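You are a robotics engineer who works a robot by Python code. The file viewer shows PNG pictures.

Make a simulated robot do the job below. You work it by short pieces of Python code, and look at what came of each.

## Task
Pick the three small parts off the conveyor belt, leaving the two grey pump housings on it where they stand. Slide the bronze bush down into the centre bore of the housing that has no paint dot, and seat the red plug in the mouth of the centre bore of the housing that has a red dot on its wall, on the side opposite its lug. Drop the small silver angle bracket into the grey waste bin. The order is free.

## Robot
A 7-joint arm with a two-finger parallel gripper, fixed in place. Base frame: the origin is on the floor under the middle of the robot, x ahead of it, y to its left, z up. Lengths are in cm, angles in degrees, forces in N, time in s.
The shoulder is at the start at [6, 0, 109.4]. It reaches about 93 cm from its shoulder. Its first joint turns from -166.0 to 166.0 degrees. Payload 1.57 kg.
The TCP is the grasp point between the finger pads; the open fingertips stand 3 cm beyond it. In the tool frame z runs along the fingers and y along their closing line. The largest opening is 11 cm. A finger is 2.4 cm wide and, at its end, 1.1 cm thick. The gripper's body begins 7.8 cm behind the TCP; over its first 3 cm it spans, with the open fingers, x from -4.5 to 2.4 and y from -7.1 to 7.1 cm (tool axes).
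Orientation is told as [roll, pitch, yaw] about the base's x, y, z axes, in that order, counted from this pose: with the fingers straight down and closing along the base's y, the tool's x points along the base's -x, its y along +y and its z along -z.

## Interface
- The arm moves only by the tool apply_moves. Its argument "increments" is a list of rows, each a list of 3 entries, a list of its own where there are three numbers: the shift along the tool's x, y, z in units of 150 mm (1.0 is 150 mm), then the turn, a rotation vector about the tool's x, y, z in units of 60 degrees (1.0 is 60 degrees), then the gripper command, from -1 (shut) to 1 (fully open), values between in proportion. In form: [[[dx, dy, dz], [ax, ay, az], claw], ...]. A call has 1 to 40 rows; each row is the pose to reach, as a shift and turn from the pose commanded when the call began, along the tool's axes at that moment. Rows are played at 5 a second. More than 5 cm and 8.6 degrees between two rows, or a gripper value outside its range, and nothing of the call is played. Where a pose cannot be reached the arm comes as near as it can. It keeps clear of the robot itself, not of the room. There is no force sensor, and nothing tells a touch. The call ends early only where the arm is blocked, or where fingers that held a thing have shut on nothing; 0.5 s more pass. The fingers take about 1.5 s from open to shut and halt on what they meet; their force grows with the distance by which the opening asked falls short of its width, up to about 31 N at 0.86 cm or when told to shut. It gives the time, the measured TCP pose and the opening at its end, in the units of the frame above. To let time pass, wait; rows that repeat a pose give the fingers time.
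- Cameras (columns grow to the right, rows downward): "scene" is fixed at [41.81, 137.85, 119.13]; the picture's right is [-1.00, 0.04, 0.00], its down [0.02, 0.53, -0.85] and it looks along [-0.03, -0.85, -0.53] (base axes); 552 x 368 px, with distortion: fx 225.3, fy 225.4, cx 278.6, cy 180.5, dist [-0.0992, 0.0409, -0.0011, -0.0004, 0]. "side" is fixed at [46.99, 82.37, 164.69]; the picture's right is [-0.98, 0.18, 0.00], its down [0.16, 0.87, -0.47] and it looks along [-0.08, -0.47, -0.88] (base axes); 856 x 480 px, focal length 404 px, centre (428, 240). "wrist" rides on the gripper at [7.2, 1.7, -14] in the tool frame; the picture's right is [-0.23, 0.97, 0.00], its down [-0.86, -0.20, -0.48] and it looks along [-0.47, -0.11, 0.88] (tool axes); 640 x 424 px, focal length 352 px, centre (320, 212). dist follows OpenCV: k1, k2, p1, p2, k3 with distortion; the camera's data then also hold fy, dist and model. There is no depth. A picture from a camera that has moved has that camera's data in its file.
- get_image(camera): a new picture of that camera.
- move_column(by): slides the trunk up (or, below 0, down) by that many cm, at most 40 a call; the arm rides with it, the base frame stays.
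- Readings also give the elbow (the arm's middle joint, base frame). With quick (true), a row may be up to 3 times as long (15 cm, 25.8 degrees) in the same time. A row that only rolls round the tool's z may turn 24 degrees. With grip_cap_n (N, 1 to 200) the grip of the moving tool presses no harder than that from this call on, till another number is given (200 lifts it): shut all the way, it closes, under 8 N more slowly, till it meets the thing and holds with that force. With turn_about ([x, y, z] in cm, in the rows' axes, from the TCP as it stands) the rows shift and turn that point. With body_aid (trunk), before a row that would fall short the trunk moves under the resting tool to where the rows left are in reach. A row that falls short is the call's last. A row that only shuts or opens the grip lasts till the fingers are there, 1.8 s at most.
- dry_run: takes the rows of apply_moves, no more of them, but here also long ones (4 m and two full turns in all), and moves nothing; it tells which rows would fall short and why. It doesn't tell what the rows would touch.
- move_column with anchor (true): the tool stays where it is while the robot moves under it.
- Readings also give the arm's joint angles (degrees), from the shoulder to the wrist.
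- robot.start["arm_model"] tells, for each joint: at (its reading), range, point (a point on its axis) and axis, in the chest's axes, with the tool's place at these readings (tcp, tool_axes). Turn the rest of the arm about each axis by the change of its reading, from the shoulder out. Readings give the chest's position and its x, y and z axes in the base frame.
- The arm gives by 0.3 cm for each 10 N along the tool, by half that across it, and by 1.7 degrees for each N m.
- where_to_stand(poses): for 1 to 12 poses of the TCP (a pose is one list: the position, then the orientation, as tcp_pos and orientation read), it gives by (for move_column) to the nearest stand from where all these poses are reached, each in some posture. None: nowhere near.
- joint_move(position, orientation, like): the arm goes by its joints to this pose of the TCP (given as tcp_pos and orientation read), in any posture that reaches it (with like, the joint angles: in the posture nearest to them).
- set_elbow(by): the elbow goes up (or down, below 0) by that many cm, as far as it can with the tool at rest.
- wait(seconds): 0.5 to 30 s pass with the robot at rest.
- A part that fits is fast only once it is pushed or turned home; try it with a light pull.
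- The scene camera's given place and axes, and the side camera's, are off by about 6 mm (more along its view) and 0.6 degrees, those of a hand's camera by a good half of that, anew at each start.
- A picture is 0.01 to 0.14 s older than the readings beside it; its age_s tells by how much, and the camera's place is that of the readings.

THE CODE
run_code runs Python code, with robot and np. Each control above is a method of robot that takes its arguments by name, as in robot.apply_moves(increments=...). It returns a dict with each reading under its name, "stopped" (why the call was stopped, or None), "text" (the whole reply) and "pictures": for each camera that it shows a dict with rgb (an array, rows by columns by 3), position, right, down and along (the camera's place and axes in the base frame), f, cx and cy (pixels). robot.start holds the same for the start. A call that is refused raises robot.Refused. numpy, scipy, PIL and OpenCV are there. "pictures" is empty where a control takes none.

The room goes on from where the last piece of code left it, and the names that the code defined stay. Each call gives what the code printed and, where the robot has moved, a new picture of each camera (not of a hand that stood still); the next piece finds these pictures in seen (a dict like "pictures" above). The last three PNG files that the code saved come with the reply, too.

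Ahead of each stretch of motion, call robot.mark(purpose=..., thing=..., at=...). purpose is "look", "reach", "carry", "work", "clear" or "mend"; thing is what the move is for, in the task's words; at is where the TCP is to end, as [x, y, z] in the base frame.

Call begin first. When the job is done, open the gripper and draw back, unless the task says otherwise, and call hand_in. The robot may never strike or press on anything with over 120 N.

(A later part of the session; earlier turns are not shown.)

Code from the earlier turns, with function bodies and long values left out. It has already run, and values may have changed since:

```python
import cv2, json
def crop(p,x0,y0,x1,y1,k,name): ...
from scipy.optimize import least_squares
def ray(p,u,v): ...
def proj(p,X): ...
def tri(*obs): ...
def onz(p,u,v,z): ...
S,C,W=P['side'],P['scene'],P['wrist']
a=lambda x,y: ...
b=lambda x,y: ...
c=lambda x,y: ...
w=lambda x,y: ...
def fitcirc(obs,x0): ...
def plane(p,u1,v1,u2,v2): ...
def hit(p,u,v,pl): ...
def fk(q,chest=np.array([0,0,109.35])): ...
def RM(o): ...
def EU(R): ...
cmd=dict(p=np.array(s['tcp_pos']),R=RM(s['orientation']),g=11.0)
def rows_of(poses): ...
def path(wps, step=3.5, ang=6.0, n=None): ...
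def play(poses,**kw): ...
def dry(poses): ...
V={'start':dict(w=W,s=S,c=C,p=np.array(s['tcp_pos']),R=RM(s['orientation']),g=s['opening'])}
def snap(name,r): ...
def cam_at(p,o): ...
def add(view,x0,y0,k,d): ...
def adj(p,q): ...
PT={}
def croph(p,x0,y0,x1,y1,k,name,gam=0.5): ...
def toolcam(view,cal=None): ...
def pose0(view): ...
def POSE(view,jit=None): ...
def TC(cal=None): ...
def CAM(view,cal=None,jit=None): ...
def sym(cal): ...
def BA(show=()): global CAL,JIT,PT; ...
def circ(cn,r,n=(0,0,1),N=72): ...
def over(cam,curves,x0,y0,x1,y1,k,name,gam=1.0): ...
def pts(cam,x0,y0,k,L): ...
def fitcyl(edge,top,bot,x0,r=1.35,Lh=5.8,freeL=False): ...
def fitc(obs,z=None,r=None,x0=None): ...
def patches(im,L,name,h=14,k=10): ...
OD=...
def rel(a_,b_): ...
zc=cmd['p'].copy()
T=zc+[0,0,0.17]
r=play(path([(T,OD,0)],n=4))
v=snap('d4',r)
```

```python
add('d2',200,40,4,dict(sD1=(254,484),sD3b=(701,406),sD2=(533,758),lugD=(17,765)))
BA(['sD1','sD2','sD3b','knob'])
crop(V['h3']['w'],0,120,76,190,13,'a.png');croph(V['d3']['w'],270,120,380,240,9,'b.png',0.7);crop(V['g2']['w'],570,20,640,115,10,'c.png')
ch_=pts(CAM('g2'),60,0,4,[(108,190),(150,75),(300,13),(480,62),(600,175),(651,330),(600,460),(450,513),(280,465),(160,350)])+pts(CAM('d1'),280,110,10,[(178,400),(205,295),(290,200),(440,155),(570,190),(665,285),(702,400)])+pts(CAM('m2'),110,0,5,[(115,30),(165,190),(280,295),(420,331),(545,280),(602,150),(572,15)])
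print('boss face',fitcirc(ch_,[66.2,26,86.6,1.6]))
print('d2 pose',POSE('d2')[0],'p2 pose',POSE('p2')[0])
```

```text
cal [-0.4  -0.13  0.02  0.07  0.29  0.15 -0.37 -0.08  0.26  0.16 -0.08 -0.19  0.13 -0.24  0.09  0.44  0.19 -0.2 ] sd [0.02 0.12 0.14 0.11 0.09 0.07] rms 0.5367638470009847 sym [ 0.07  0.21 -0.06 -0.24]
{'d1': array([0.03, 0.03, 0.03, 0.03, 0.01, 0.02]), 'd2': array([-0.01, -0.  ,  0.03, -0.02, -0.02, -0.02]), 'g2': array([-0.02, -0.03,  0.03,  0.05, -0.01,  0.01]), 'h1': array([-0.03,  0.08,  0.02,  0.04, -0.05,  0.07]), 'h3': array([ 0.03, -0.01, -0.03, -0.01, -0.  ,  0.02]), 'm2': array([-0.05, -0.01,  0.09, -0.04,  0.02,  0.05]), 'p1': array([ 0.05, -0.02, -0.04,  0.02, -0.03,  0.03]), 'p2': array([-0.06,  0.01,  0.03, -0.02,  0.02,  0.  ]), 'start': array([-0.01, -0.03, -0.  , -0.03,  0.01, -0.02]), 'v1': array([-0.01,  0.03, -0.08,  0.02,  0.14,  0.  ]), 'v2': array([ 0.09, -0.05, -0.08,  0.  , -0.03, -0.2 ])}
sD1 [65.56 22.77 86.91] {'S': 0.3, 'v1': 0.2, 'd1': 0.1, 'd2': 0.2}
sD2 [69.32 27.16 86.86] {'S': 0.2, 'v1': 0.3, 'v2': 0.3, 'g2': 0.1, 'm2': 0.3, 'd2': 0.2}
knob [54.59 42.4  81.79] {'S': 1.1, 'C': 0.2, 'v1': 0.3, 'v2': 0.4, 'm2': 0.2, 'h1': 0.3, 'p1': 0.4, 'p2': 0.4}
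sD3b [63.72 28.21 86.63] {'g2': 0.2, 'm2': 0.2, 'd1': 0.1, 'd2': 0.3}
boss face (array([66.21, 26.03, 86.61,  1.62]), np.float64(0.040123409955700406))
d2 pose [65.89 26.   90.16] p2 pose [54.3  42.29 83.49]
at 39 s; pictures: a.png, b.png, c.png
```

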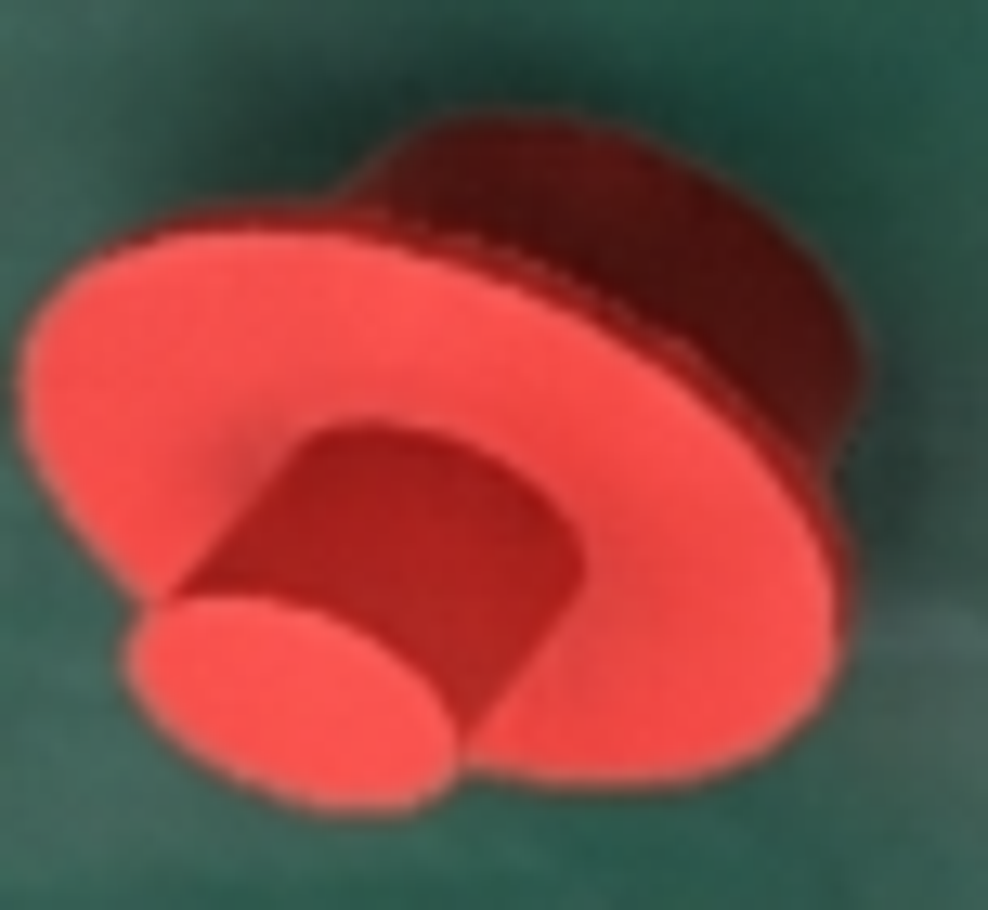

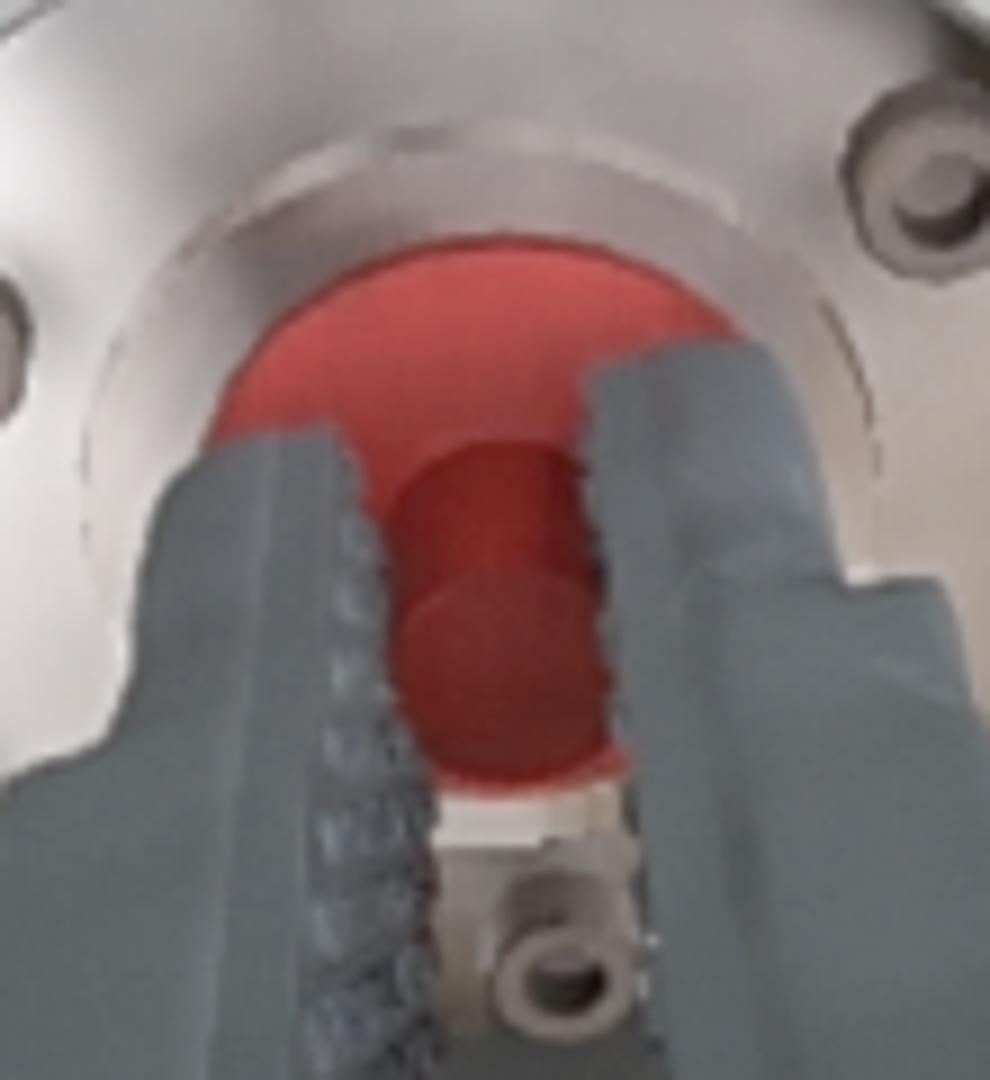

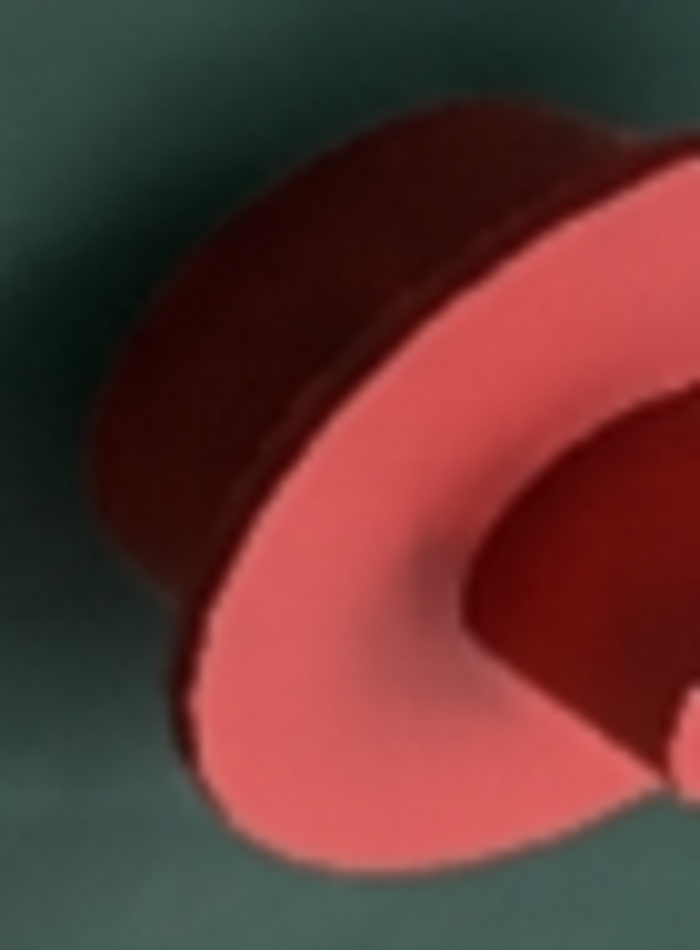

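```python
R_=cmd['R'];b0=zc+[0.02,0.04,0]
robot.mark(purpose='work',thing='red plug',at=(b0+[0,0,-1.1]).tolist())
r=play([(b0+[0,0,z],R_,0) for z in (.5,1.0,1.5,1.9,2.0,1.8,1.4,1.0,.6,.25,-.1,-.45,-.8,-1.1)])
v=snap('d5',r);rel('d2','d5')
robot.mark(purpose='work',thing='red plug',at=(b0+[0,0,.27]).tolist())
r=play(path([(b0+[0,0,.27],OD,0)],n=4))
v=snap('d6',r);rel('d5','d6')
croph(V['d5']['w'],200,40,460,280,3,'a.png',0.8);croph(v['w'],200,40,460,280,3,'b.png',0.8)
```

```text
time_s: 42.2
tcp_pos: [65.99, 25.92, 90.12]
orientation: [0.0, -6.2, 23.3]
opening: 1.24
joint angles: [-23.5, 41.5, 36.6, 29.3, 0.2, 66.4, 0.0]
elbow: [30.26, 10.64, 121.76]
joints allow a turn about the tool's z of: [170.0, -170.0]
trunk travel left (down, up): [-51.3, 7.7]
chest position: [-0.07, -0.04, 110.52]
chest axes: [[1.0, 0.0, 0.0014], [0.0, 1.0, 0.0005], [-0.0014, -0.0005, 1.0]]
stopped None | cmd [65.92 26.08 89.04] [ 0.  -6.  23.5] rows 14
hand moved [0.073, 0.02, -0.018] res 0.29 flow [[-0.20000000298023224, -1.0], [0.20000000298023224, -1.2000000476837158], [-0.20000000298023224, -0.699999988079071], [-0.4000000059604645, -0.699999988079071], [0.20000000298023224, -1.100000023841858], [0.5, -1.2000000476837158]] plug in hand [[-3.299999952316284, 0.5], [0.20000000298023224, 0.20000000298023224]]
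time_s: 43.3
tcp_pos: [65.83, 26.12, 90.45]
orientation: [-0.1, -6.1, 23.3]
opening: 1.24
joint angles: [-23.6, 40.7, 36.7, 29.9, 0.2, 66.7, 0.1]
elbow: [30.28, 10.36, 121.99]
joints allow a turn about the tool's z of: [170.0, -170.0]
trunk travel left (down, up): [-51.3, 7.7]
chest position: [0.04, 0.03, 110.45]
chest axes: [[1.0, 0.0, 0.0001], [0.0, 1.0, -0.0001], [-0.0001, 0.0001, 1.0]]
stopped None | cmd [65.92 26.08 90.41] [ 0.  -6.  23.5] rows 4
hand moved [-0.078, 0.002, 0.218] res 0.58 flow [[0.10000000149011612, -0.699999988079071], [-1.2999999523162842, -0.6000000238418579], [0.0, -1.100000023841858], [0.6000000238418579, -1.0], [-2.200000047683716, -0.10000000149011612], [-2.700000047683716, 0.10000000149011612]] plug in hand [[7.099999904632568, -0.30000001192092896], [-0.4000000059604645, -0.10000000149011612]]
at 43 s; pictures: scene, wrist, side, a.png, b.png
```

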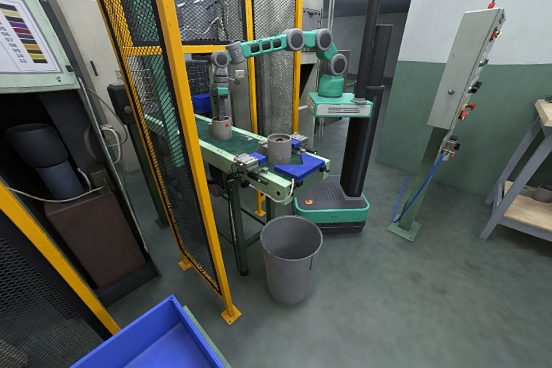

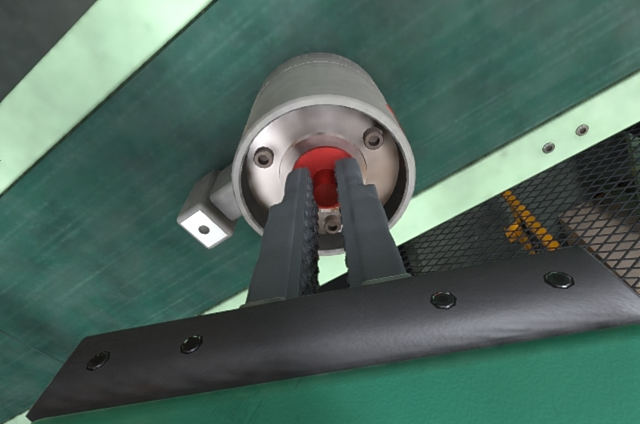

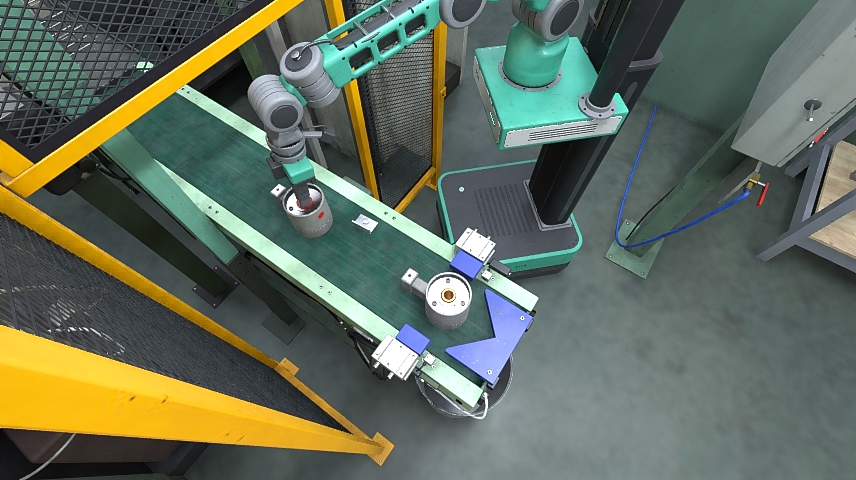

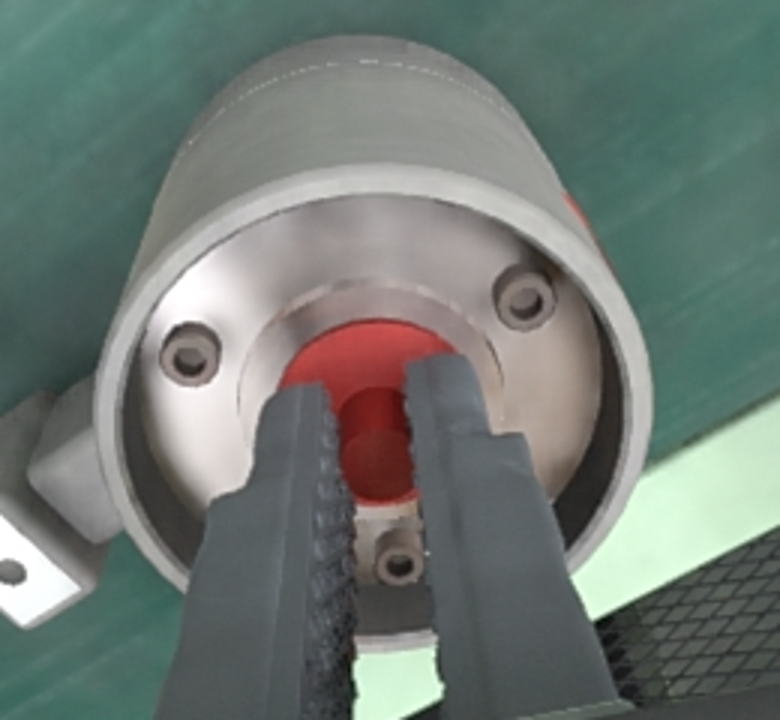

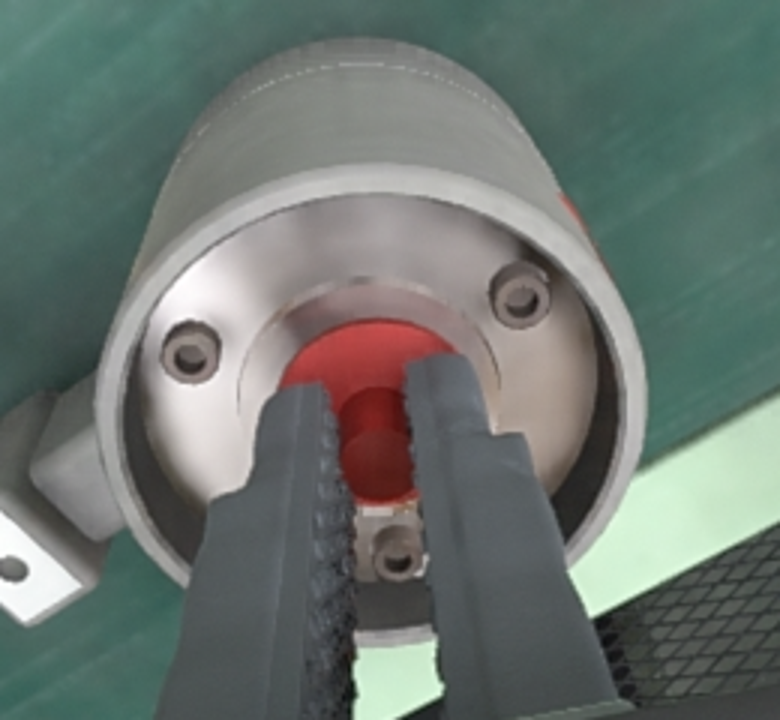

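```python
robot.mark(purpose='work',thing='red plug',at=(b0+[0,0,-.3]).tolist())
r=play(path([(b0+[0,0,-.3],OD,0)],n=3))
robot.mark(purpose='clear',thing='red plug',at=(b0+[0,0,.1]).tolist())
r=play([(b0+[0,0,-.05],R_,0),(b0+[0,0,-.05],R_,3.6)])
v=snap('d7',r);croph(v['w'],200,40,460,280,3,'b.png',0.8)
add('p2',0,0,1,dict(bk3=(32.5,92.5)))
e=PT['bk2']-PT['bk1'];e[2]=0;Lk=np.linalg.norm(e);e/=Lk;nrm=np.array([e[1],-e[0],0])
yk=np.degrees(np.arctan2(nrm[1],nrm[0]));wk=(PT['bk3']-PT['bk1'])@nrm
GK=(PT['bk1']+PT['bk2'])/2+nrm*(wk-0.55);GK[2]=81.5;OK=[0,0,yk]
print(Lk,yk,wk,GK)
pp=path([(cmd['p']+[0,0,2.7],OD,3.6),([60,27.6,93.4],[0,-3,37],5.8),(GK+[1.0,-0.3,9],[0,0,yk-2],8.2),(GK+[0,0,4.2],OK,8.2)],step=2.2)
dry(pp)
robot.mark(purpose='reach',thing='silver angle bracket',at=GK.tolist())
r=play(pp)
v=snap('k1',r);crop(v['w'],220,40,440,220,5,'a.png');crop(v['s'],260,150,400,260,7,'c.png')
```

```text
time_s: 44.1
tcp_pos: [65.9, 25.97, 90.11]
orientation: [0.0, -6.2, 23.3]
opening: 1.24
joint angles: [-23.5, 40.9, 36.9, 29.9, 0.1, 66.2, 0.1]
elbow: [30.03, 10.62, 121.82]
joints allow a turn about the tool's z of: [170.0, -170.0]
trunk travel left (down, up): [-51.3, 7.7]
chest position: [-0.0, 0.03, 110.47]
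chest axes: [[1.0, 0.0001, 0.0004], [-0.0001, 1.0, -0.0001], [-0.0004, 0.0001, 1.0]]
stopped None | cmd [65.92 26.08 89.84] [ 0.  -6.  23.5] rows 3
time_s: 45.0
tcp_pos: [65.78, 25.94, 90.05]
orientation: [0.0, -6.2, 23.3]
opening: 3.53
joint angles: [-23.5, 40.9, 36.9, 30.0, 0.2, 66.1, 0.0]
elbow: [30.03, 10.62, 121.82]
joints allow a turn about the tool's z of: [170.0, -170.0]
trunk travel left (down, up): [-51.3, 7.7]
chest position: [0.04, 0.03, 110.46]
chest axes: [[1.0, -0.0001, 0.0], [0.0001, 1.0, -0.0001], [0.0, 0.0001, 1.0]]
stopped None | cmd [65.92 26.08 90.09] [ 0.  -6.  23.5] rows 2
5.1865419291771495 50.48391837089901 3.3206730331399896 [54.14 30.02 81.5 ]
every row is in reach
time_s: 47.9
tcp_pos: [54.09, 29.91, 85.81]
orientation: [-0.1, 0.0, 50.5]
opening: 8.22
joint angles: [-31.9, 25.4, 48.5, 46.1, 0.3, 60.0, -18.7]
elbow: [25.4, 12.06, 125.47]
joints allow a turn about the tool's z of: [190.0, -150.0]
trunk travel left (down, up): [-51.3, 7.7]
chest position: [0.04, 0.03, 110.46]
chest axes: [[1.0, 0.0, 0.0], [0.0, 1.0, -0.0001], [0.0, 0.0001, 1.0]]
stopped None | cmd [54.14 30.02 85.7 ] [ 0.    0.   50.48] rows 12
at 48 s; pictures: scene, wrist, side, b.png, a.png, c.png
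```

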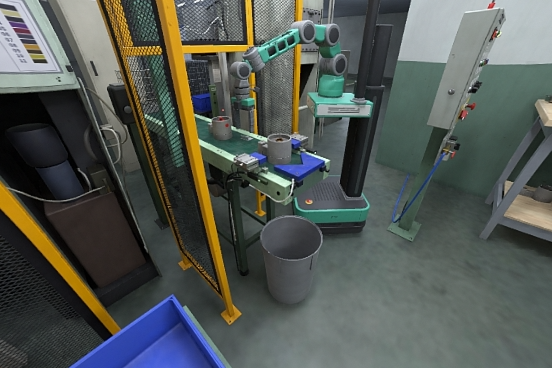

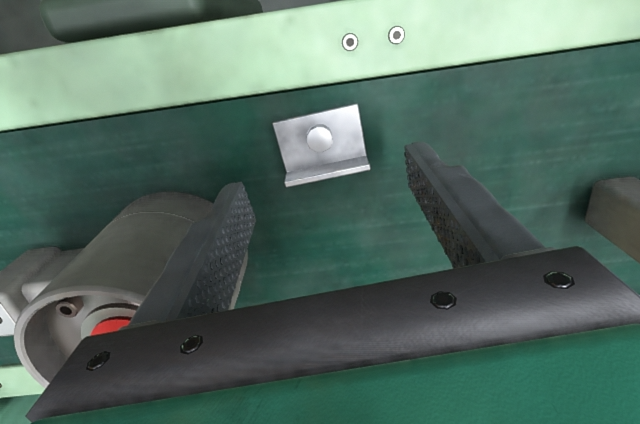

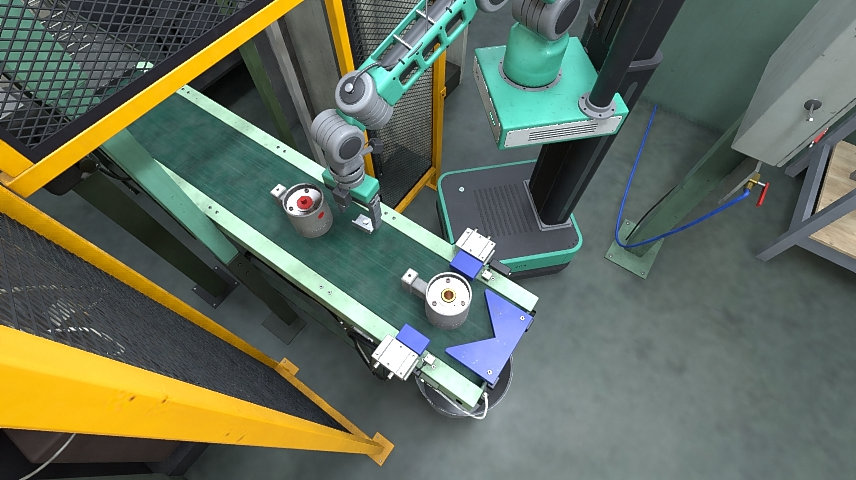

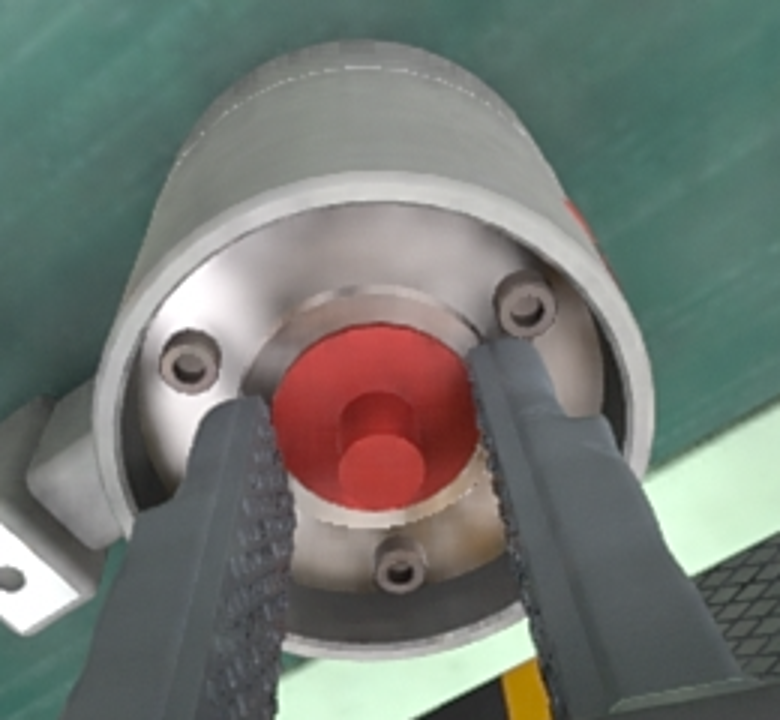

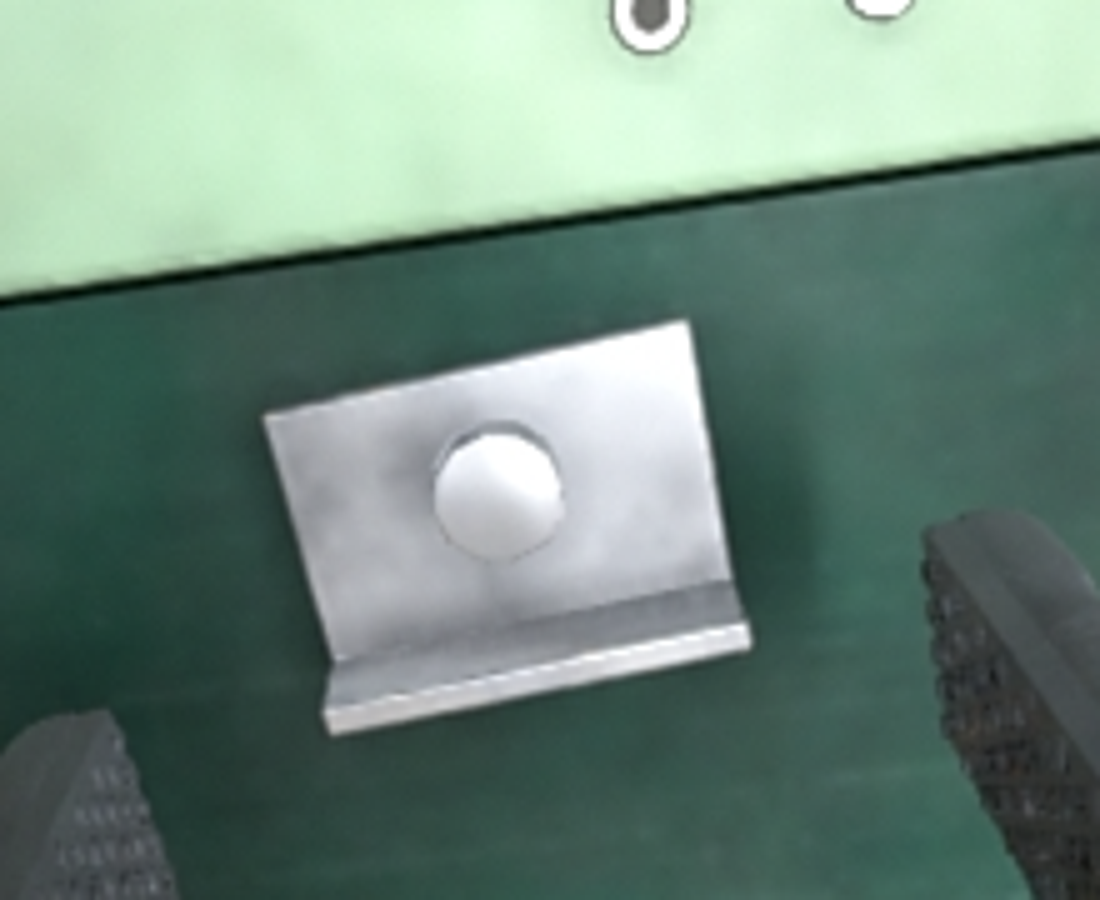

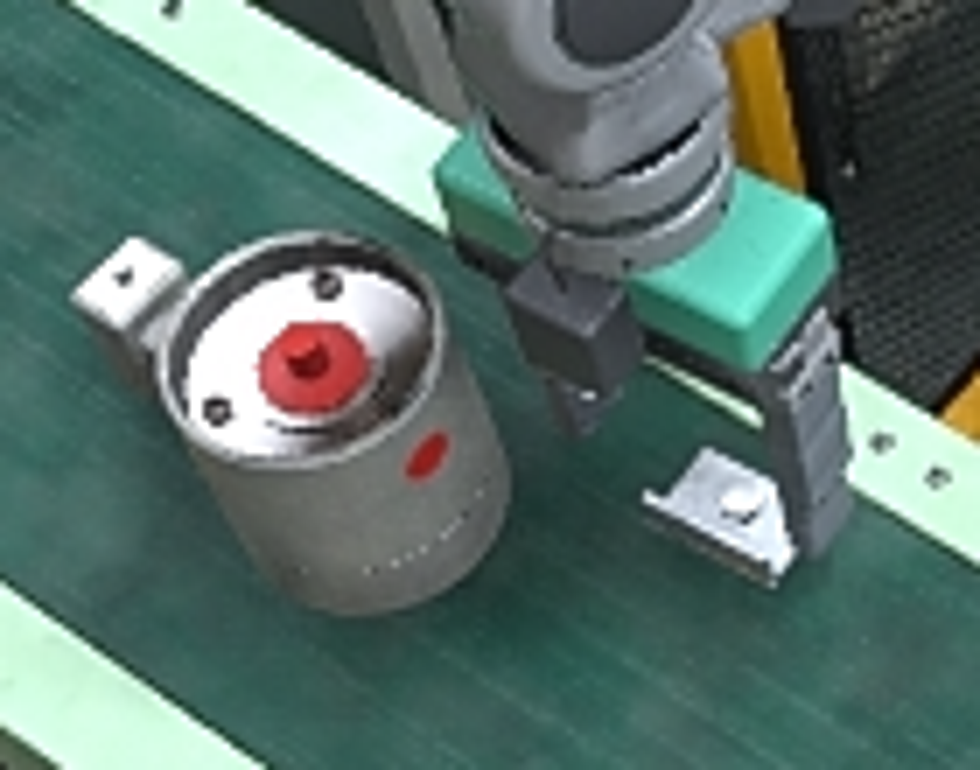

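```python
add('k1',220,40,5,dict(bk1=(263,416),bk2=(688,320),bk3=(327,723)));add('k1',0,0,1,dict(r1=(350,42.2),r2=(396.3,35)))
BA(['bk1','bk2','bk3','r1','r2','cc','bc'])
ck=CAM('k1');pk,Rk=POSE('k1')
bk4=onz(ck,220+750/5,40+634/5,PT['bk3'][2])
for n_,X in [('1',PT['bk1']),('2',PT['bk2']),('3',PT['bk3']),('4',bk4)]: print(n_,Rk.T@(X-pk))
print('off',pk-cmd['p'])
cS,cC,c0=CAM('S'),CAM('C'),CAM('start')
ob=pts(cC,180,90,5,[(402,735),(430,680),(500,638),(560,629),(640,650),(700,705),(712,755),(690,808),(620,845),(550,852),(480,835),(425,795)])+pts(cS,380,230,5,[(178,735),(210,820),(290,895),(380,925),(560,868),(630,790),(662,700),(655,625)])+pts(c0,280,50,4,[(90,330),(110,240),(200,122),(320,88),(450,125),(530,220),(552,310),(540,385),(100,410)])
BIN,_=fitcirc(ob,[30,60,35,14]);print('bin',BIN,_)
def uw(X): X=np.array(X);return np.array([(X[...,1]-X[...,0])*.7071,(X[...,0]+X[...,1])*.7071,X[...,2]]).T
crop(W,190,90,380,320,4.5,'a.png');croph(S,430,205,560,335,7,'b.png',.8);croph(C,205,120,345,310,5.5,'c.png',.6)
```

```text
cal [-0.4  -0.12  0.02  0.08  0.3   0.14 -0.24 -0.21  0.29  0.06 -0.17 -0.18  0.14 -0.25  0.09  0.43  0.18 -0.19] sd [0.02 0.11 0.13 0.11 0.09 0.07] rms 0.5355675664613101 sym [ 0.11  0.22 -0.08 -0.32]
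{'d1': array([0.03, 0.03, 0.03, 0.03, 0.01, 0.02]), 'd2': array([-0.01, -0.01,  0.03, -0.02, -0.02, -0.02]), 'g2': array([-0.02, -0.04,  0.02,  0.05, -0.02,  0.  ]), 'h1': array([-0.03,  0.08,  0.01,  0.04, -0.05,  0.07]), 'h3': array([ 0.03, -0.01, -0.03, -0.01, -0.  ,  0.01]), 'k1': array([-0.02,  0.04,  0.03,  0.01,  0.01,  0.01]), 'm2': array([-0.04, -0.01,  0.08, -0.03,  0.02,  0.04]), 'p1': array([ 0.05, -0.02, -0.05,  0.02, -0.03,  0.01]), 'p2': array([-0.05,  0.01,  0.02, -0.03,  0.02,  0.04]), 'start': array([-0.01, -0.03, -0.  , -0.03,  0.01, -0.02]), 'v1': array([-0.  ,  0.03, -0.07,  0.01,  0.16,  0.  ]), 'v2': array([ 0.09, -0.05, -0.08,  0.  , -0.03, -0.21])}
knob [54.6 42.4 81.8] {'S': 1.1, 'C': 0.2, 'v1': 0.3, 'v2': 0.4, 'm2': 0.2, 'h1': 0.3, 'p1': 0.4, 'p2': 0.3}
r1 [48.22 27.06 78.7 ] {'S': 0.0, 'v1': 0.1, 'k1': 0.1}
r2 [46.46 28.8  78.72] {'S': 0.2, 'v1': 0.1, 'k1': 0.1}
bk1 [54.41 26.18 78.61] {'S': 0.2, 'v1': 0.3, 'k1': 0.2}
bk2 [50.45 29.48 78.74] {'S': 0.2, 'v1': 0.2, 'k1': 0.1}
bk3 [56.54 28.75 80.26] {'S': 0.4, 'v1': 0.3, 'p1': 0.1, 'p2': 0.1, 'k1': 0.0}
bc [20.44 59.69 80.63] {'S': 0.5, 'C': 0.5, 'start': 0.6}
cc [17.41 55.15 78.64] {'S': 0.3, 'C': 0.5, 'start': 0.4}
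1 [ 2.71 -2.57  7.14]
2 [2.69 2.58 7.  ]
3 [-0.62 -2.59  5.48]
4 [-0.67  2.55  5.48]
off [ 0.01 -0.1   0.04]
bin [32.47 58.71 39.65 14.83] 0.7733554223069223
at 48 s; pictures: a.png, b.png, c.png
```

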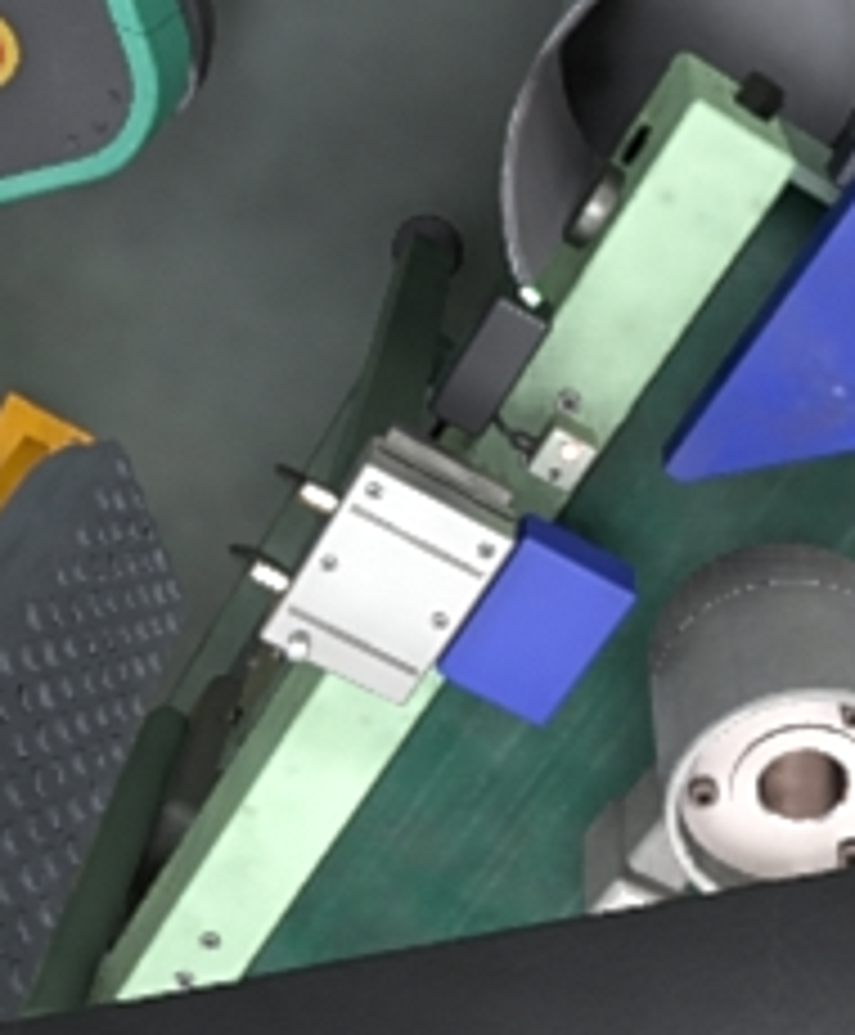

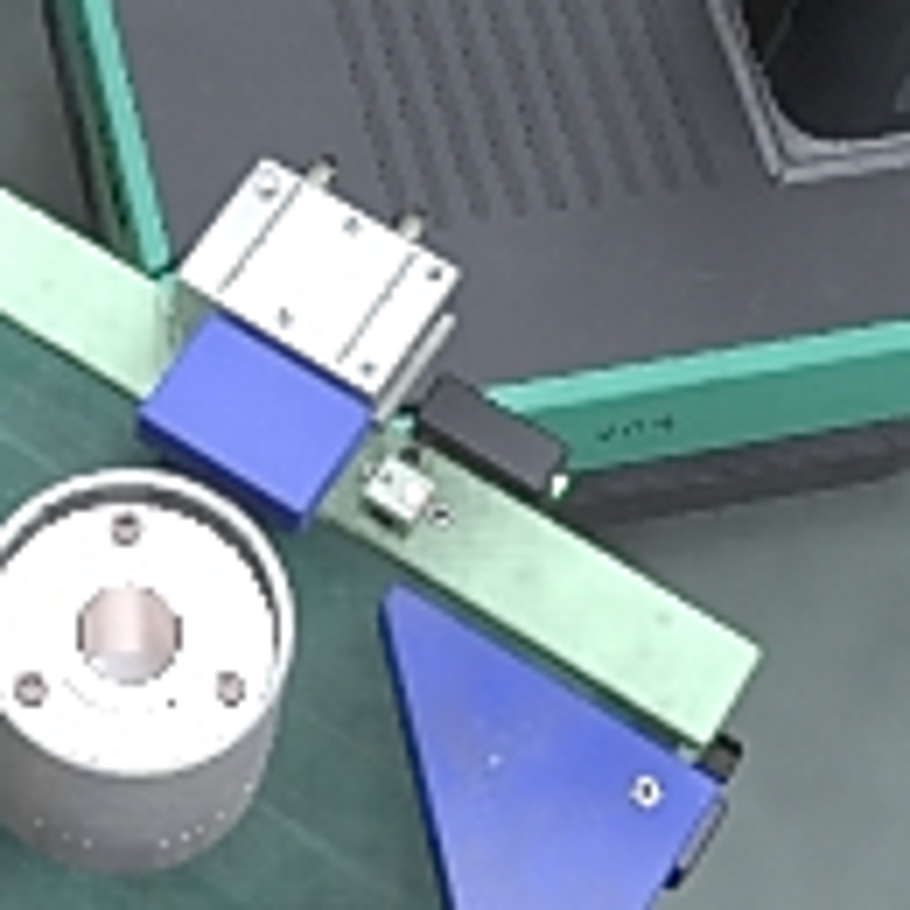

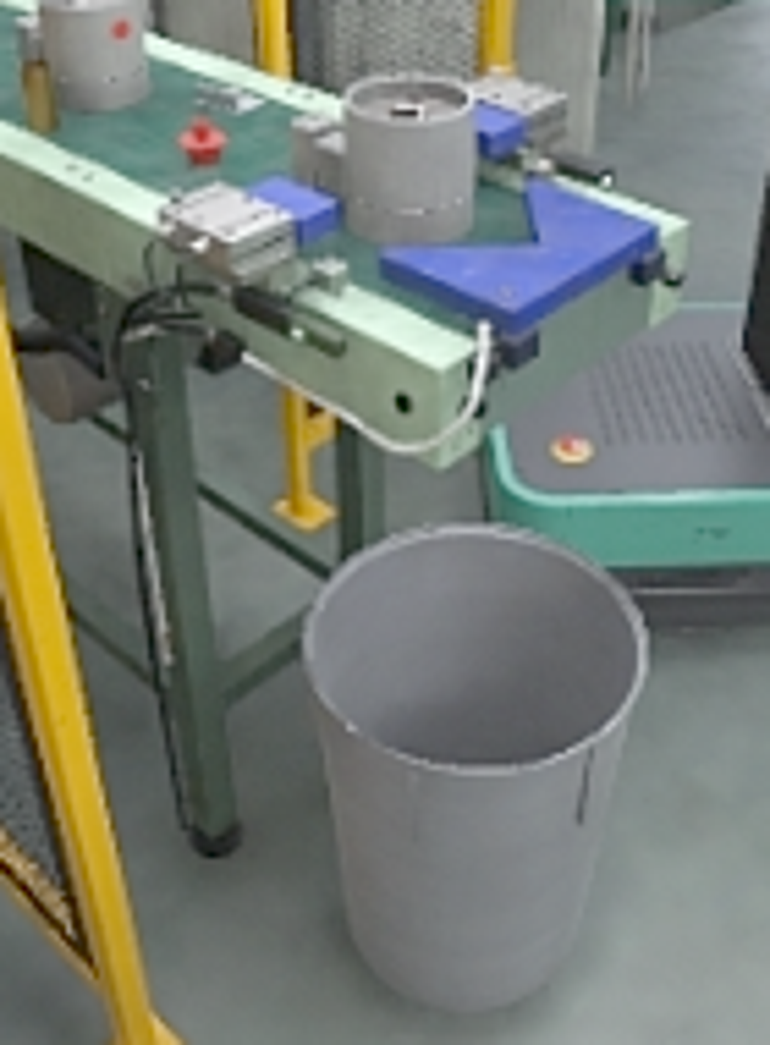

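```python
GK2=GK+nrm*0.1+[0,0,0.0]
r=play(path([(GK2,OK,8.2)],n=7))
if abs(r['tcp_pos'][2]-GK2[2])<0.3:
    r=play([(cmd['p'],cmd['R'],0)])
v=snap('k2',r);crop(v['w'],220,70,440,250,4,'a.png')
A=lambda x,y:(c0,190+x/4.5,90+y/4.5)
B=lambda x,y:(cS,430+x/7,205+y/7)
D=lambda x,y:(cC,205+x/5.5,120+y/5.5)
for n_,o in dict(cyl1=(A(368,463),B(459,270)),cyl2=(A(260,635),B(262,158)),fit1=(A(303,488),B(418,218)),led=(A(530,295),B(560,483)),under=(A(685,52),D(655,328))).items():
    X,e_=tri(*o);print(n_,X,uw(X),e_)
print('hose',uw(onz(*A(277,468),80)),uw(onz(*A(231,549),80)))
print('leg feet',uw(onz(*A(427,245),0)),uw(onz(*D(215,840),0)))
for z in (68,69,70,71,72): print(z,uw(onz(*A(685,52),z)),uw(onz(*D(440,468),z)))
print('bin foot',onz(*D(465,1010),0), 'base corner',tri(D(573,447),(c0,185,100)))
```

```text
time_s: 49.6
tcp_pos: [54.21, 30.03, 81.52]
orientation: [-0.1, 0.0, 50.5]
opening: 8.22
joint angles: [-32.0, 30.2, 48.9, 44.6, 0.2, 56.2, -18.6]
elbow: [26.37, 12.85, 123.43]
joints allow a turn about the tool's z of: [190.0, -150.0]
trunk travel left (down, up): [-51.3, 7.7]
chest position: [0.04, 0.04, 110.46]
chest axes: [[1.0, 0.0, 0.0], [0.0, 1.0, -0.0002], [0.0, 0.0002, 1.0]]
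stopped None | cmd [54.2 30.1 81.5] [ 0.    0.   50.48] rows 7
time_s: 51.1
tcp_pos: [54.23, 30.05, 81.52]
orientation: [-0.2, 0.0, 50.5]
opening: 5.09
joint angles: [-32.0, 30.3, 48.9, 44.6, 0.3, 56.3, -18.6]
elbow: [26.37, 12.85, 123.43]
joints allow a turn about the tool's z of: [190.0, -150.0]
trunk travel left (down, up): [-51.3, 7.7]
chest position: [0.04, 0.03, 110.46]
chest axes: [[1.0, 0.0, 0.0], [0.0, 1.0, -0.0001], [0.0, 0.0001, 1.0]]
stopped None | cmd [54.2 30.1 81.5] [ 0.    0.   50.48] rows 1
cyl1 [24.81 42.76 83.86] [12.69 47.78 83.86] [0.08, 0.08]
cyl2 [30.12 37.41 83.68] [ 5.16 47.75 83.68] [0.02, 0.02]
fit1 [25.46 40.31 83.19] [10.5  46.51 83.19] [0.07, 0.07]
led [22.22 48.58 79.03] [18.64 50.06 79.03] [0.01, 0.01]
under [18.24 55.14 69.06] [26.09 51.88 69.06] [0.45, 0.45]
hose [ 9.12 45.74 80.  ] [ 5.45 45.78 80.  ]
leg feet [-7.03 53.05  0.  ] [-6.44 77.25  0.  ]
68 [26.37 51.86 68.  ] [24.27 76.04 68.  ]
69 [26.51 51.7  69.  ] [25.12 77.03 69.  ]
70 [26.64 51.54 70.  ] [25.97 78.02 70.  ]
71 [26.77 51.38 71.  ] [26.82 79.01 71.  ]
72 [26.9  51.22 72.  ] [27.67 80.   72.  ]
bin foot [32.7 70.8  0. ] base corner (array([15.79, 13.35, 26.72]), [0.23, 0.23])
at 51 s; pictures: scene, wrist, side, a.png
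```

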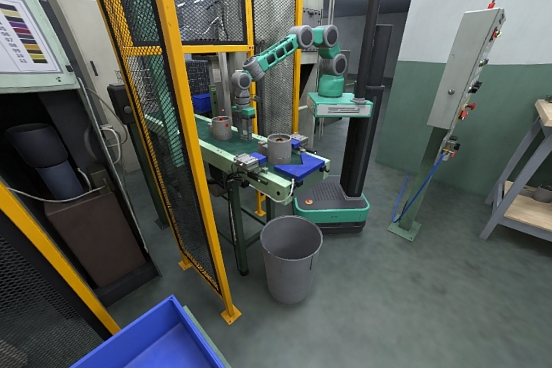

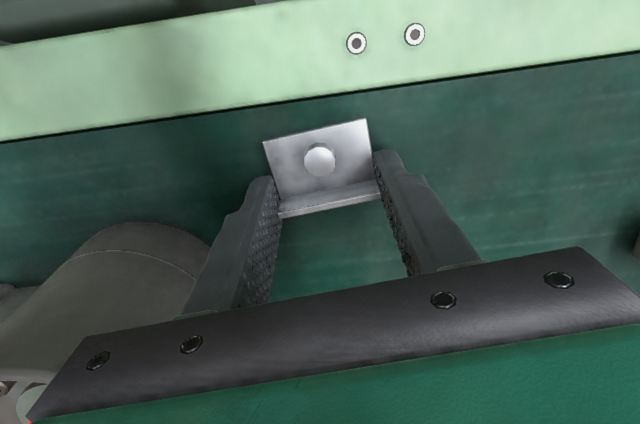

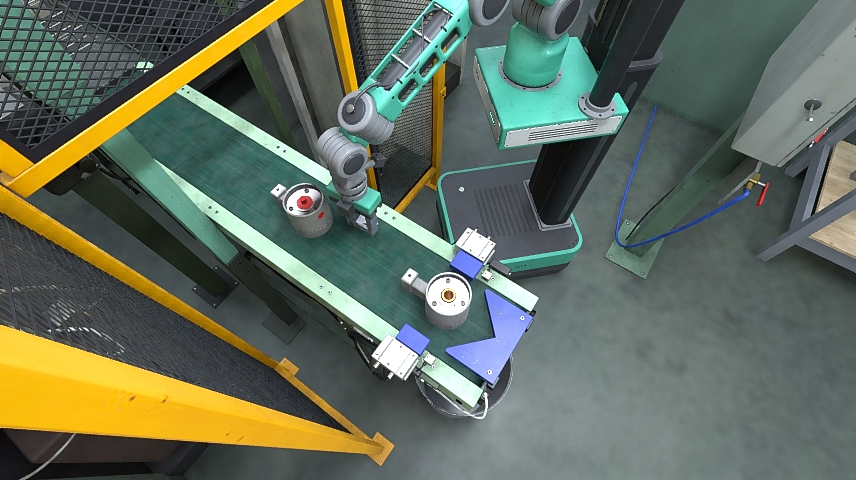

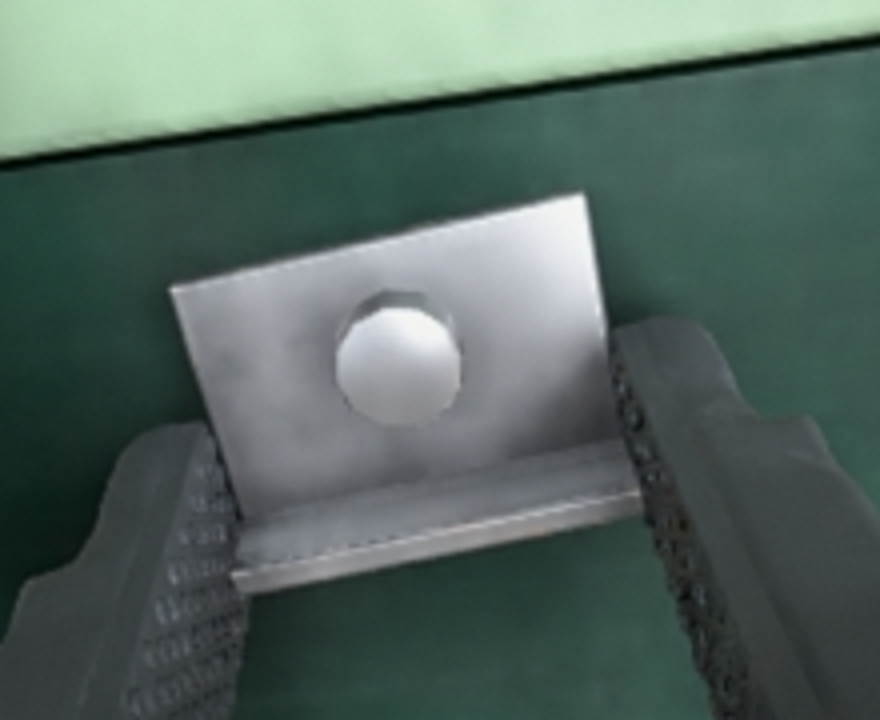

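```python
def cyl(az,rad,z,tilt,g=0,yaw=None): return ([6+rad*np.cos(np.radians(az)),rad*np.sin(np.radians(az)),z],[0,-tilt,az if yaw is None else yaw],g)
BOX=dict(conv=([-150,50,68],[29,80,78.7]),blue=([16,55,78],[29,75,81]),clamp=([4,44.5,72],[14,58,85]),sens=([13,48.5,75],[19,56,81]),hous=([0,60,78],[16,70,88.2]),leg=([-10,50,0],[-4,56,70]))
def dist(X):
    U=np.atleast_2d(uw(X));d={k:np.linalg.norm(np.maximum(0,np.maximum(np.array(lo)-U,U-np.array(hi))),axis=1).min() for k,(lo,hi) in BOX.items()}
    X=np.atleast_2d(X);d['rim']=np.hypot(np.linalg.norm(X[:,:2]-BIN[:2],axis=1)-BIN[3],np.maximum(0,X[:,2]-40)).min()
    k=min(d,key=d.get);return round(float(d[k]),1),k
def grid(xs,ys,zs): return np.array([[x,y,z] for x in np.linspace(*xs,4) for y in np.linspace(*ys,5) for z in np.linspace(*zs,5)])
HAND=np.vstack([grid((-1.4,2.8),(-4.6,4.6),(-8,3.3)),grid((-4.7,2.5),(-7.2,7.2),(-13,-7.8)),grid((5,9.5),(0,3.5),(-18,-13)),grid((-4,4),(-4,4),(-20,-13))])
def check(pp,zs=110.5):
    for i,(p,R,g) in enumerate(pp):
        wr=p-24.3*R[:,2];rad=np.hypot(wr[0]-6,wr[1]);er=np.array([wr[0]-6,wr[1],0])/rad
        D_=np.hypot(rad,wr[2]-zs);out=[]
        for l1 in (26,31.5):
            if D_<l1+37.2:
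                a_=np.arctan2(wr[2]-zs,rad)+np.arccos((l1**2+D_**2-37.2**2)/(2*l1*D_));el=np.array([6,0,zs])+l1*(np.cos(a_)*er+[0,0,np.sin(a_)])
                d,k=dist(np.linspace(el,wr,10));out.append((round(d-7,1),k))
        print(i,p.round(1),EU(R).round(0),'hand',dist(p+HAND@R.T),'arm',out,'D',round(D_,1))
wps=[(cmd['p']+[-1,0,5],OK,0),cyl(50,45,93,0,yaw=60),cyl(76,37,88,3,yaw=76),cyl(86,39,71,17),cyl(82,47,55,37),cyl(69,58.5,48,52)]
pp=path(wps,step=3.6)
check(pp);dry(pp)
p,R,_=pp[-1];X=p+R@[0.6,0,2.7];print(X,np.linalg.norm(X[:2]-BIN[:2]))
print(robot.where_to_stand(poses=[list(map(float,w_[0]))+list(map(float,w_[1])) for w_ in wps[2:]])['text'])
```

```text
0 [54.1 30.1 82.9] [ 0.  0. 50.] hand (0.9, 'conv') arm [(18.4, 'hous'), (18.4, 'hous')] D 56.8
1 [53.6 30.1 85.4] [ 0.  0. 50.] hand (3.4, 'conv') arm [(20.2, 'hous'), (20.2, 'hous')] D 56.3
2 [52.4 30.2 87.6] [ 0.  0. 51.] hand (5.6, 'conv') arm [(21.4, 'hous'), (21.4, 'hous')] D 55.4
3 [49.9 30.8 89.3] [ 0.  0. 53.] hand (7.3, 'conv') arm [(21.9, 'hous'), (21.9, 'hous')] D 53.7
4 [46.5 31.8 90.8] [ 0.  0. 55.] hand (6.9, 'hous') arm [(22.2, 'hous'), (22.2, 'hous')] D 51.7
5 [42.6 32.9 92. ] [ 0.  0. 57.] hand (6.6, 'hous') arm [(22.7, 'hous'), (22.7, 'hous')] D 49.5
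6 [38.6 33.9 92.7] [ 0.  0. 58.] hand (5.1, 'clamp') arm [(23.3, 'hous'), (23.3, 'hous')] D 47.4
7 [34.9 34.5 93. ] [ 0. -0. 60.] hand (4.7, 'clamp') arm [(24.1, 'hous'), (24.1, 'hous')] D 45.5
8 [31.3 34.8 92.8] [ 0. -1. 63.] hand (4.5, 'clamp') arm [(24.9, 'hous'), (24.9, 'hous')] D 43.3
9 [27.3 35.  92.2] [ 0. -1. 66.] hand (4.0, 'clamp') arm [(24.5, 'clamp'), (24.5, 'clamp')] D 41.0
10 [23.3 35.2 91.4] [ 0. -2. 68.] hand (3.1, 'clamp') arm [(23.9, 'clamp'), (23.9, 'clamp')] D 38.9
11 [19.7 35.4 90.3] [ 0. -2. 71.] hand (3.0, 'clamp') arm [(23.3, 'clamp'), (23.3, 'clamp')] D 37.3
12 [16.6 35.7 89. ] [ 0. -3. 74.] hand (4.0, 'clamp') arm [(22.6, 'clamp'), (22.6, 'clamp')] D 36.2
13 [14.5 36.  87.6] [ 0. -4. 76.] hand (5.0, 'clamp') arm [(21.7, 'clamp'), (21.7, 'clamp')] D 35.5
14 [12.8 36.4 85.3] [ 0. -6. 78.] hand (5.7, 'clamp') arm [(20.2, 'clamp'), (20.2, 'clamp')] D 34.3
15 [11.2 36.9 81.9] [ 0. -9. 80.] hand (6.4, 'clamp') arm [(18.0, 'clamp'), (18.0, 'clamp')] D 33.7
16 [ 9.9 37.5 78.1] [  0. -12.  82.] hand (4.8, 'clamp') arm [(15.6, 'clamp'), (15.6, 'clamp')] D 33.8
17 [ 9.  38.2 74.2] [  0. -15.  84.] hand (5.3, 'clamp') arm [(13.5, 'clamp'), (13.5, 'clamp')] D 34.7
18 [ 8.7 39.  70.7] [ -0. -17.  86.] hand (5.6, 'clamp') arm [(11.7, 'clamp'), (11.7, 'clamp')] D 35.9
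19 [ 9.  40.1 67.3] [ -0. -21.  85.] hand (5.3, 'clamp') arm [(10.5, 'clamp'), (10.5, 'clamp')] D 37.5
20 [ 9.5 41.6 63.7] [ -0. -25.  84.] hand (4.8, 'clamp') arm [(9.6, 'clamp'), (9.6, 'clamp')] D 40.0
21 [10.4 43.2 60.3] [ -0. -29.  84.] hand (4.2, 'clamp') arm [(9.0, 'clamp'), (9.0, 'clamp')] D 42.9
22 [11.4 44.9 57.3] [ -0. -33.  83.] hand (3.7, 'clamp') arm [(8.3, 'clamp'), (8.3, 'clamp')] D 45.9
23 [12.6 46.6 55. ] [ -0. -37.  82.] hand (4.6, 'clamp') arm [(7.4, 'clamp'), (7.4, 'clamp')] D 48.5
24 [14.2 48.1 53.1] [ -0. -40.  80.] hand (5.9, 'conv') arm [(6.4, 'clamp'), (6.4, 'clamp')] D 51.1
25 [16.6 49.7 51.4] [ -1. -43.  77.] hand (5.5, 'conv') arm [(5.1, 'clamp'), (5.0, 'clamp')] D 53.7
26 [19.7 51.3 49.9] [ -1. -46.  75.] hand (5.6, 'rim') arm [(3.8, 'clamp'), (3.2, 'clamp')] D 56.4
27 [23.1 53.  48.7] [ -0. -49.  72.] hand (4.5, 'rim') arm [(2.2, 'clamp'), (1.5, 'clamp')] D 59.1
28 [25.7 54.1 48.2] [ -0. -51.  70.] hand (5.4, 'rim') arm [(1.4, 'clamp'), (0.1, 'clamp')] D 60.9
29 [27.  54.6 48. ] [  0. -52.  69.] hand (5.3, 'conv') arm [(1.2, 'clamp'), (-0.5, 'clamp')] D 61.7
every row is in reach
[27.59 56.26 45.86] 5.458082040043704
by: -10.0
at 51 s; pictures: scene, wrist, side
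```

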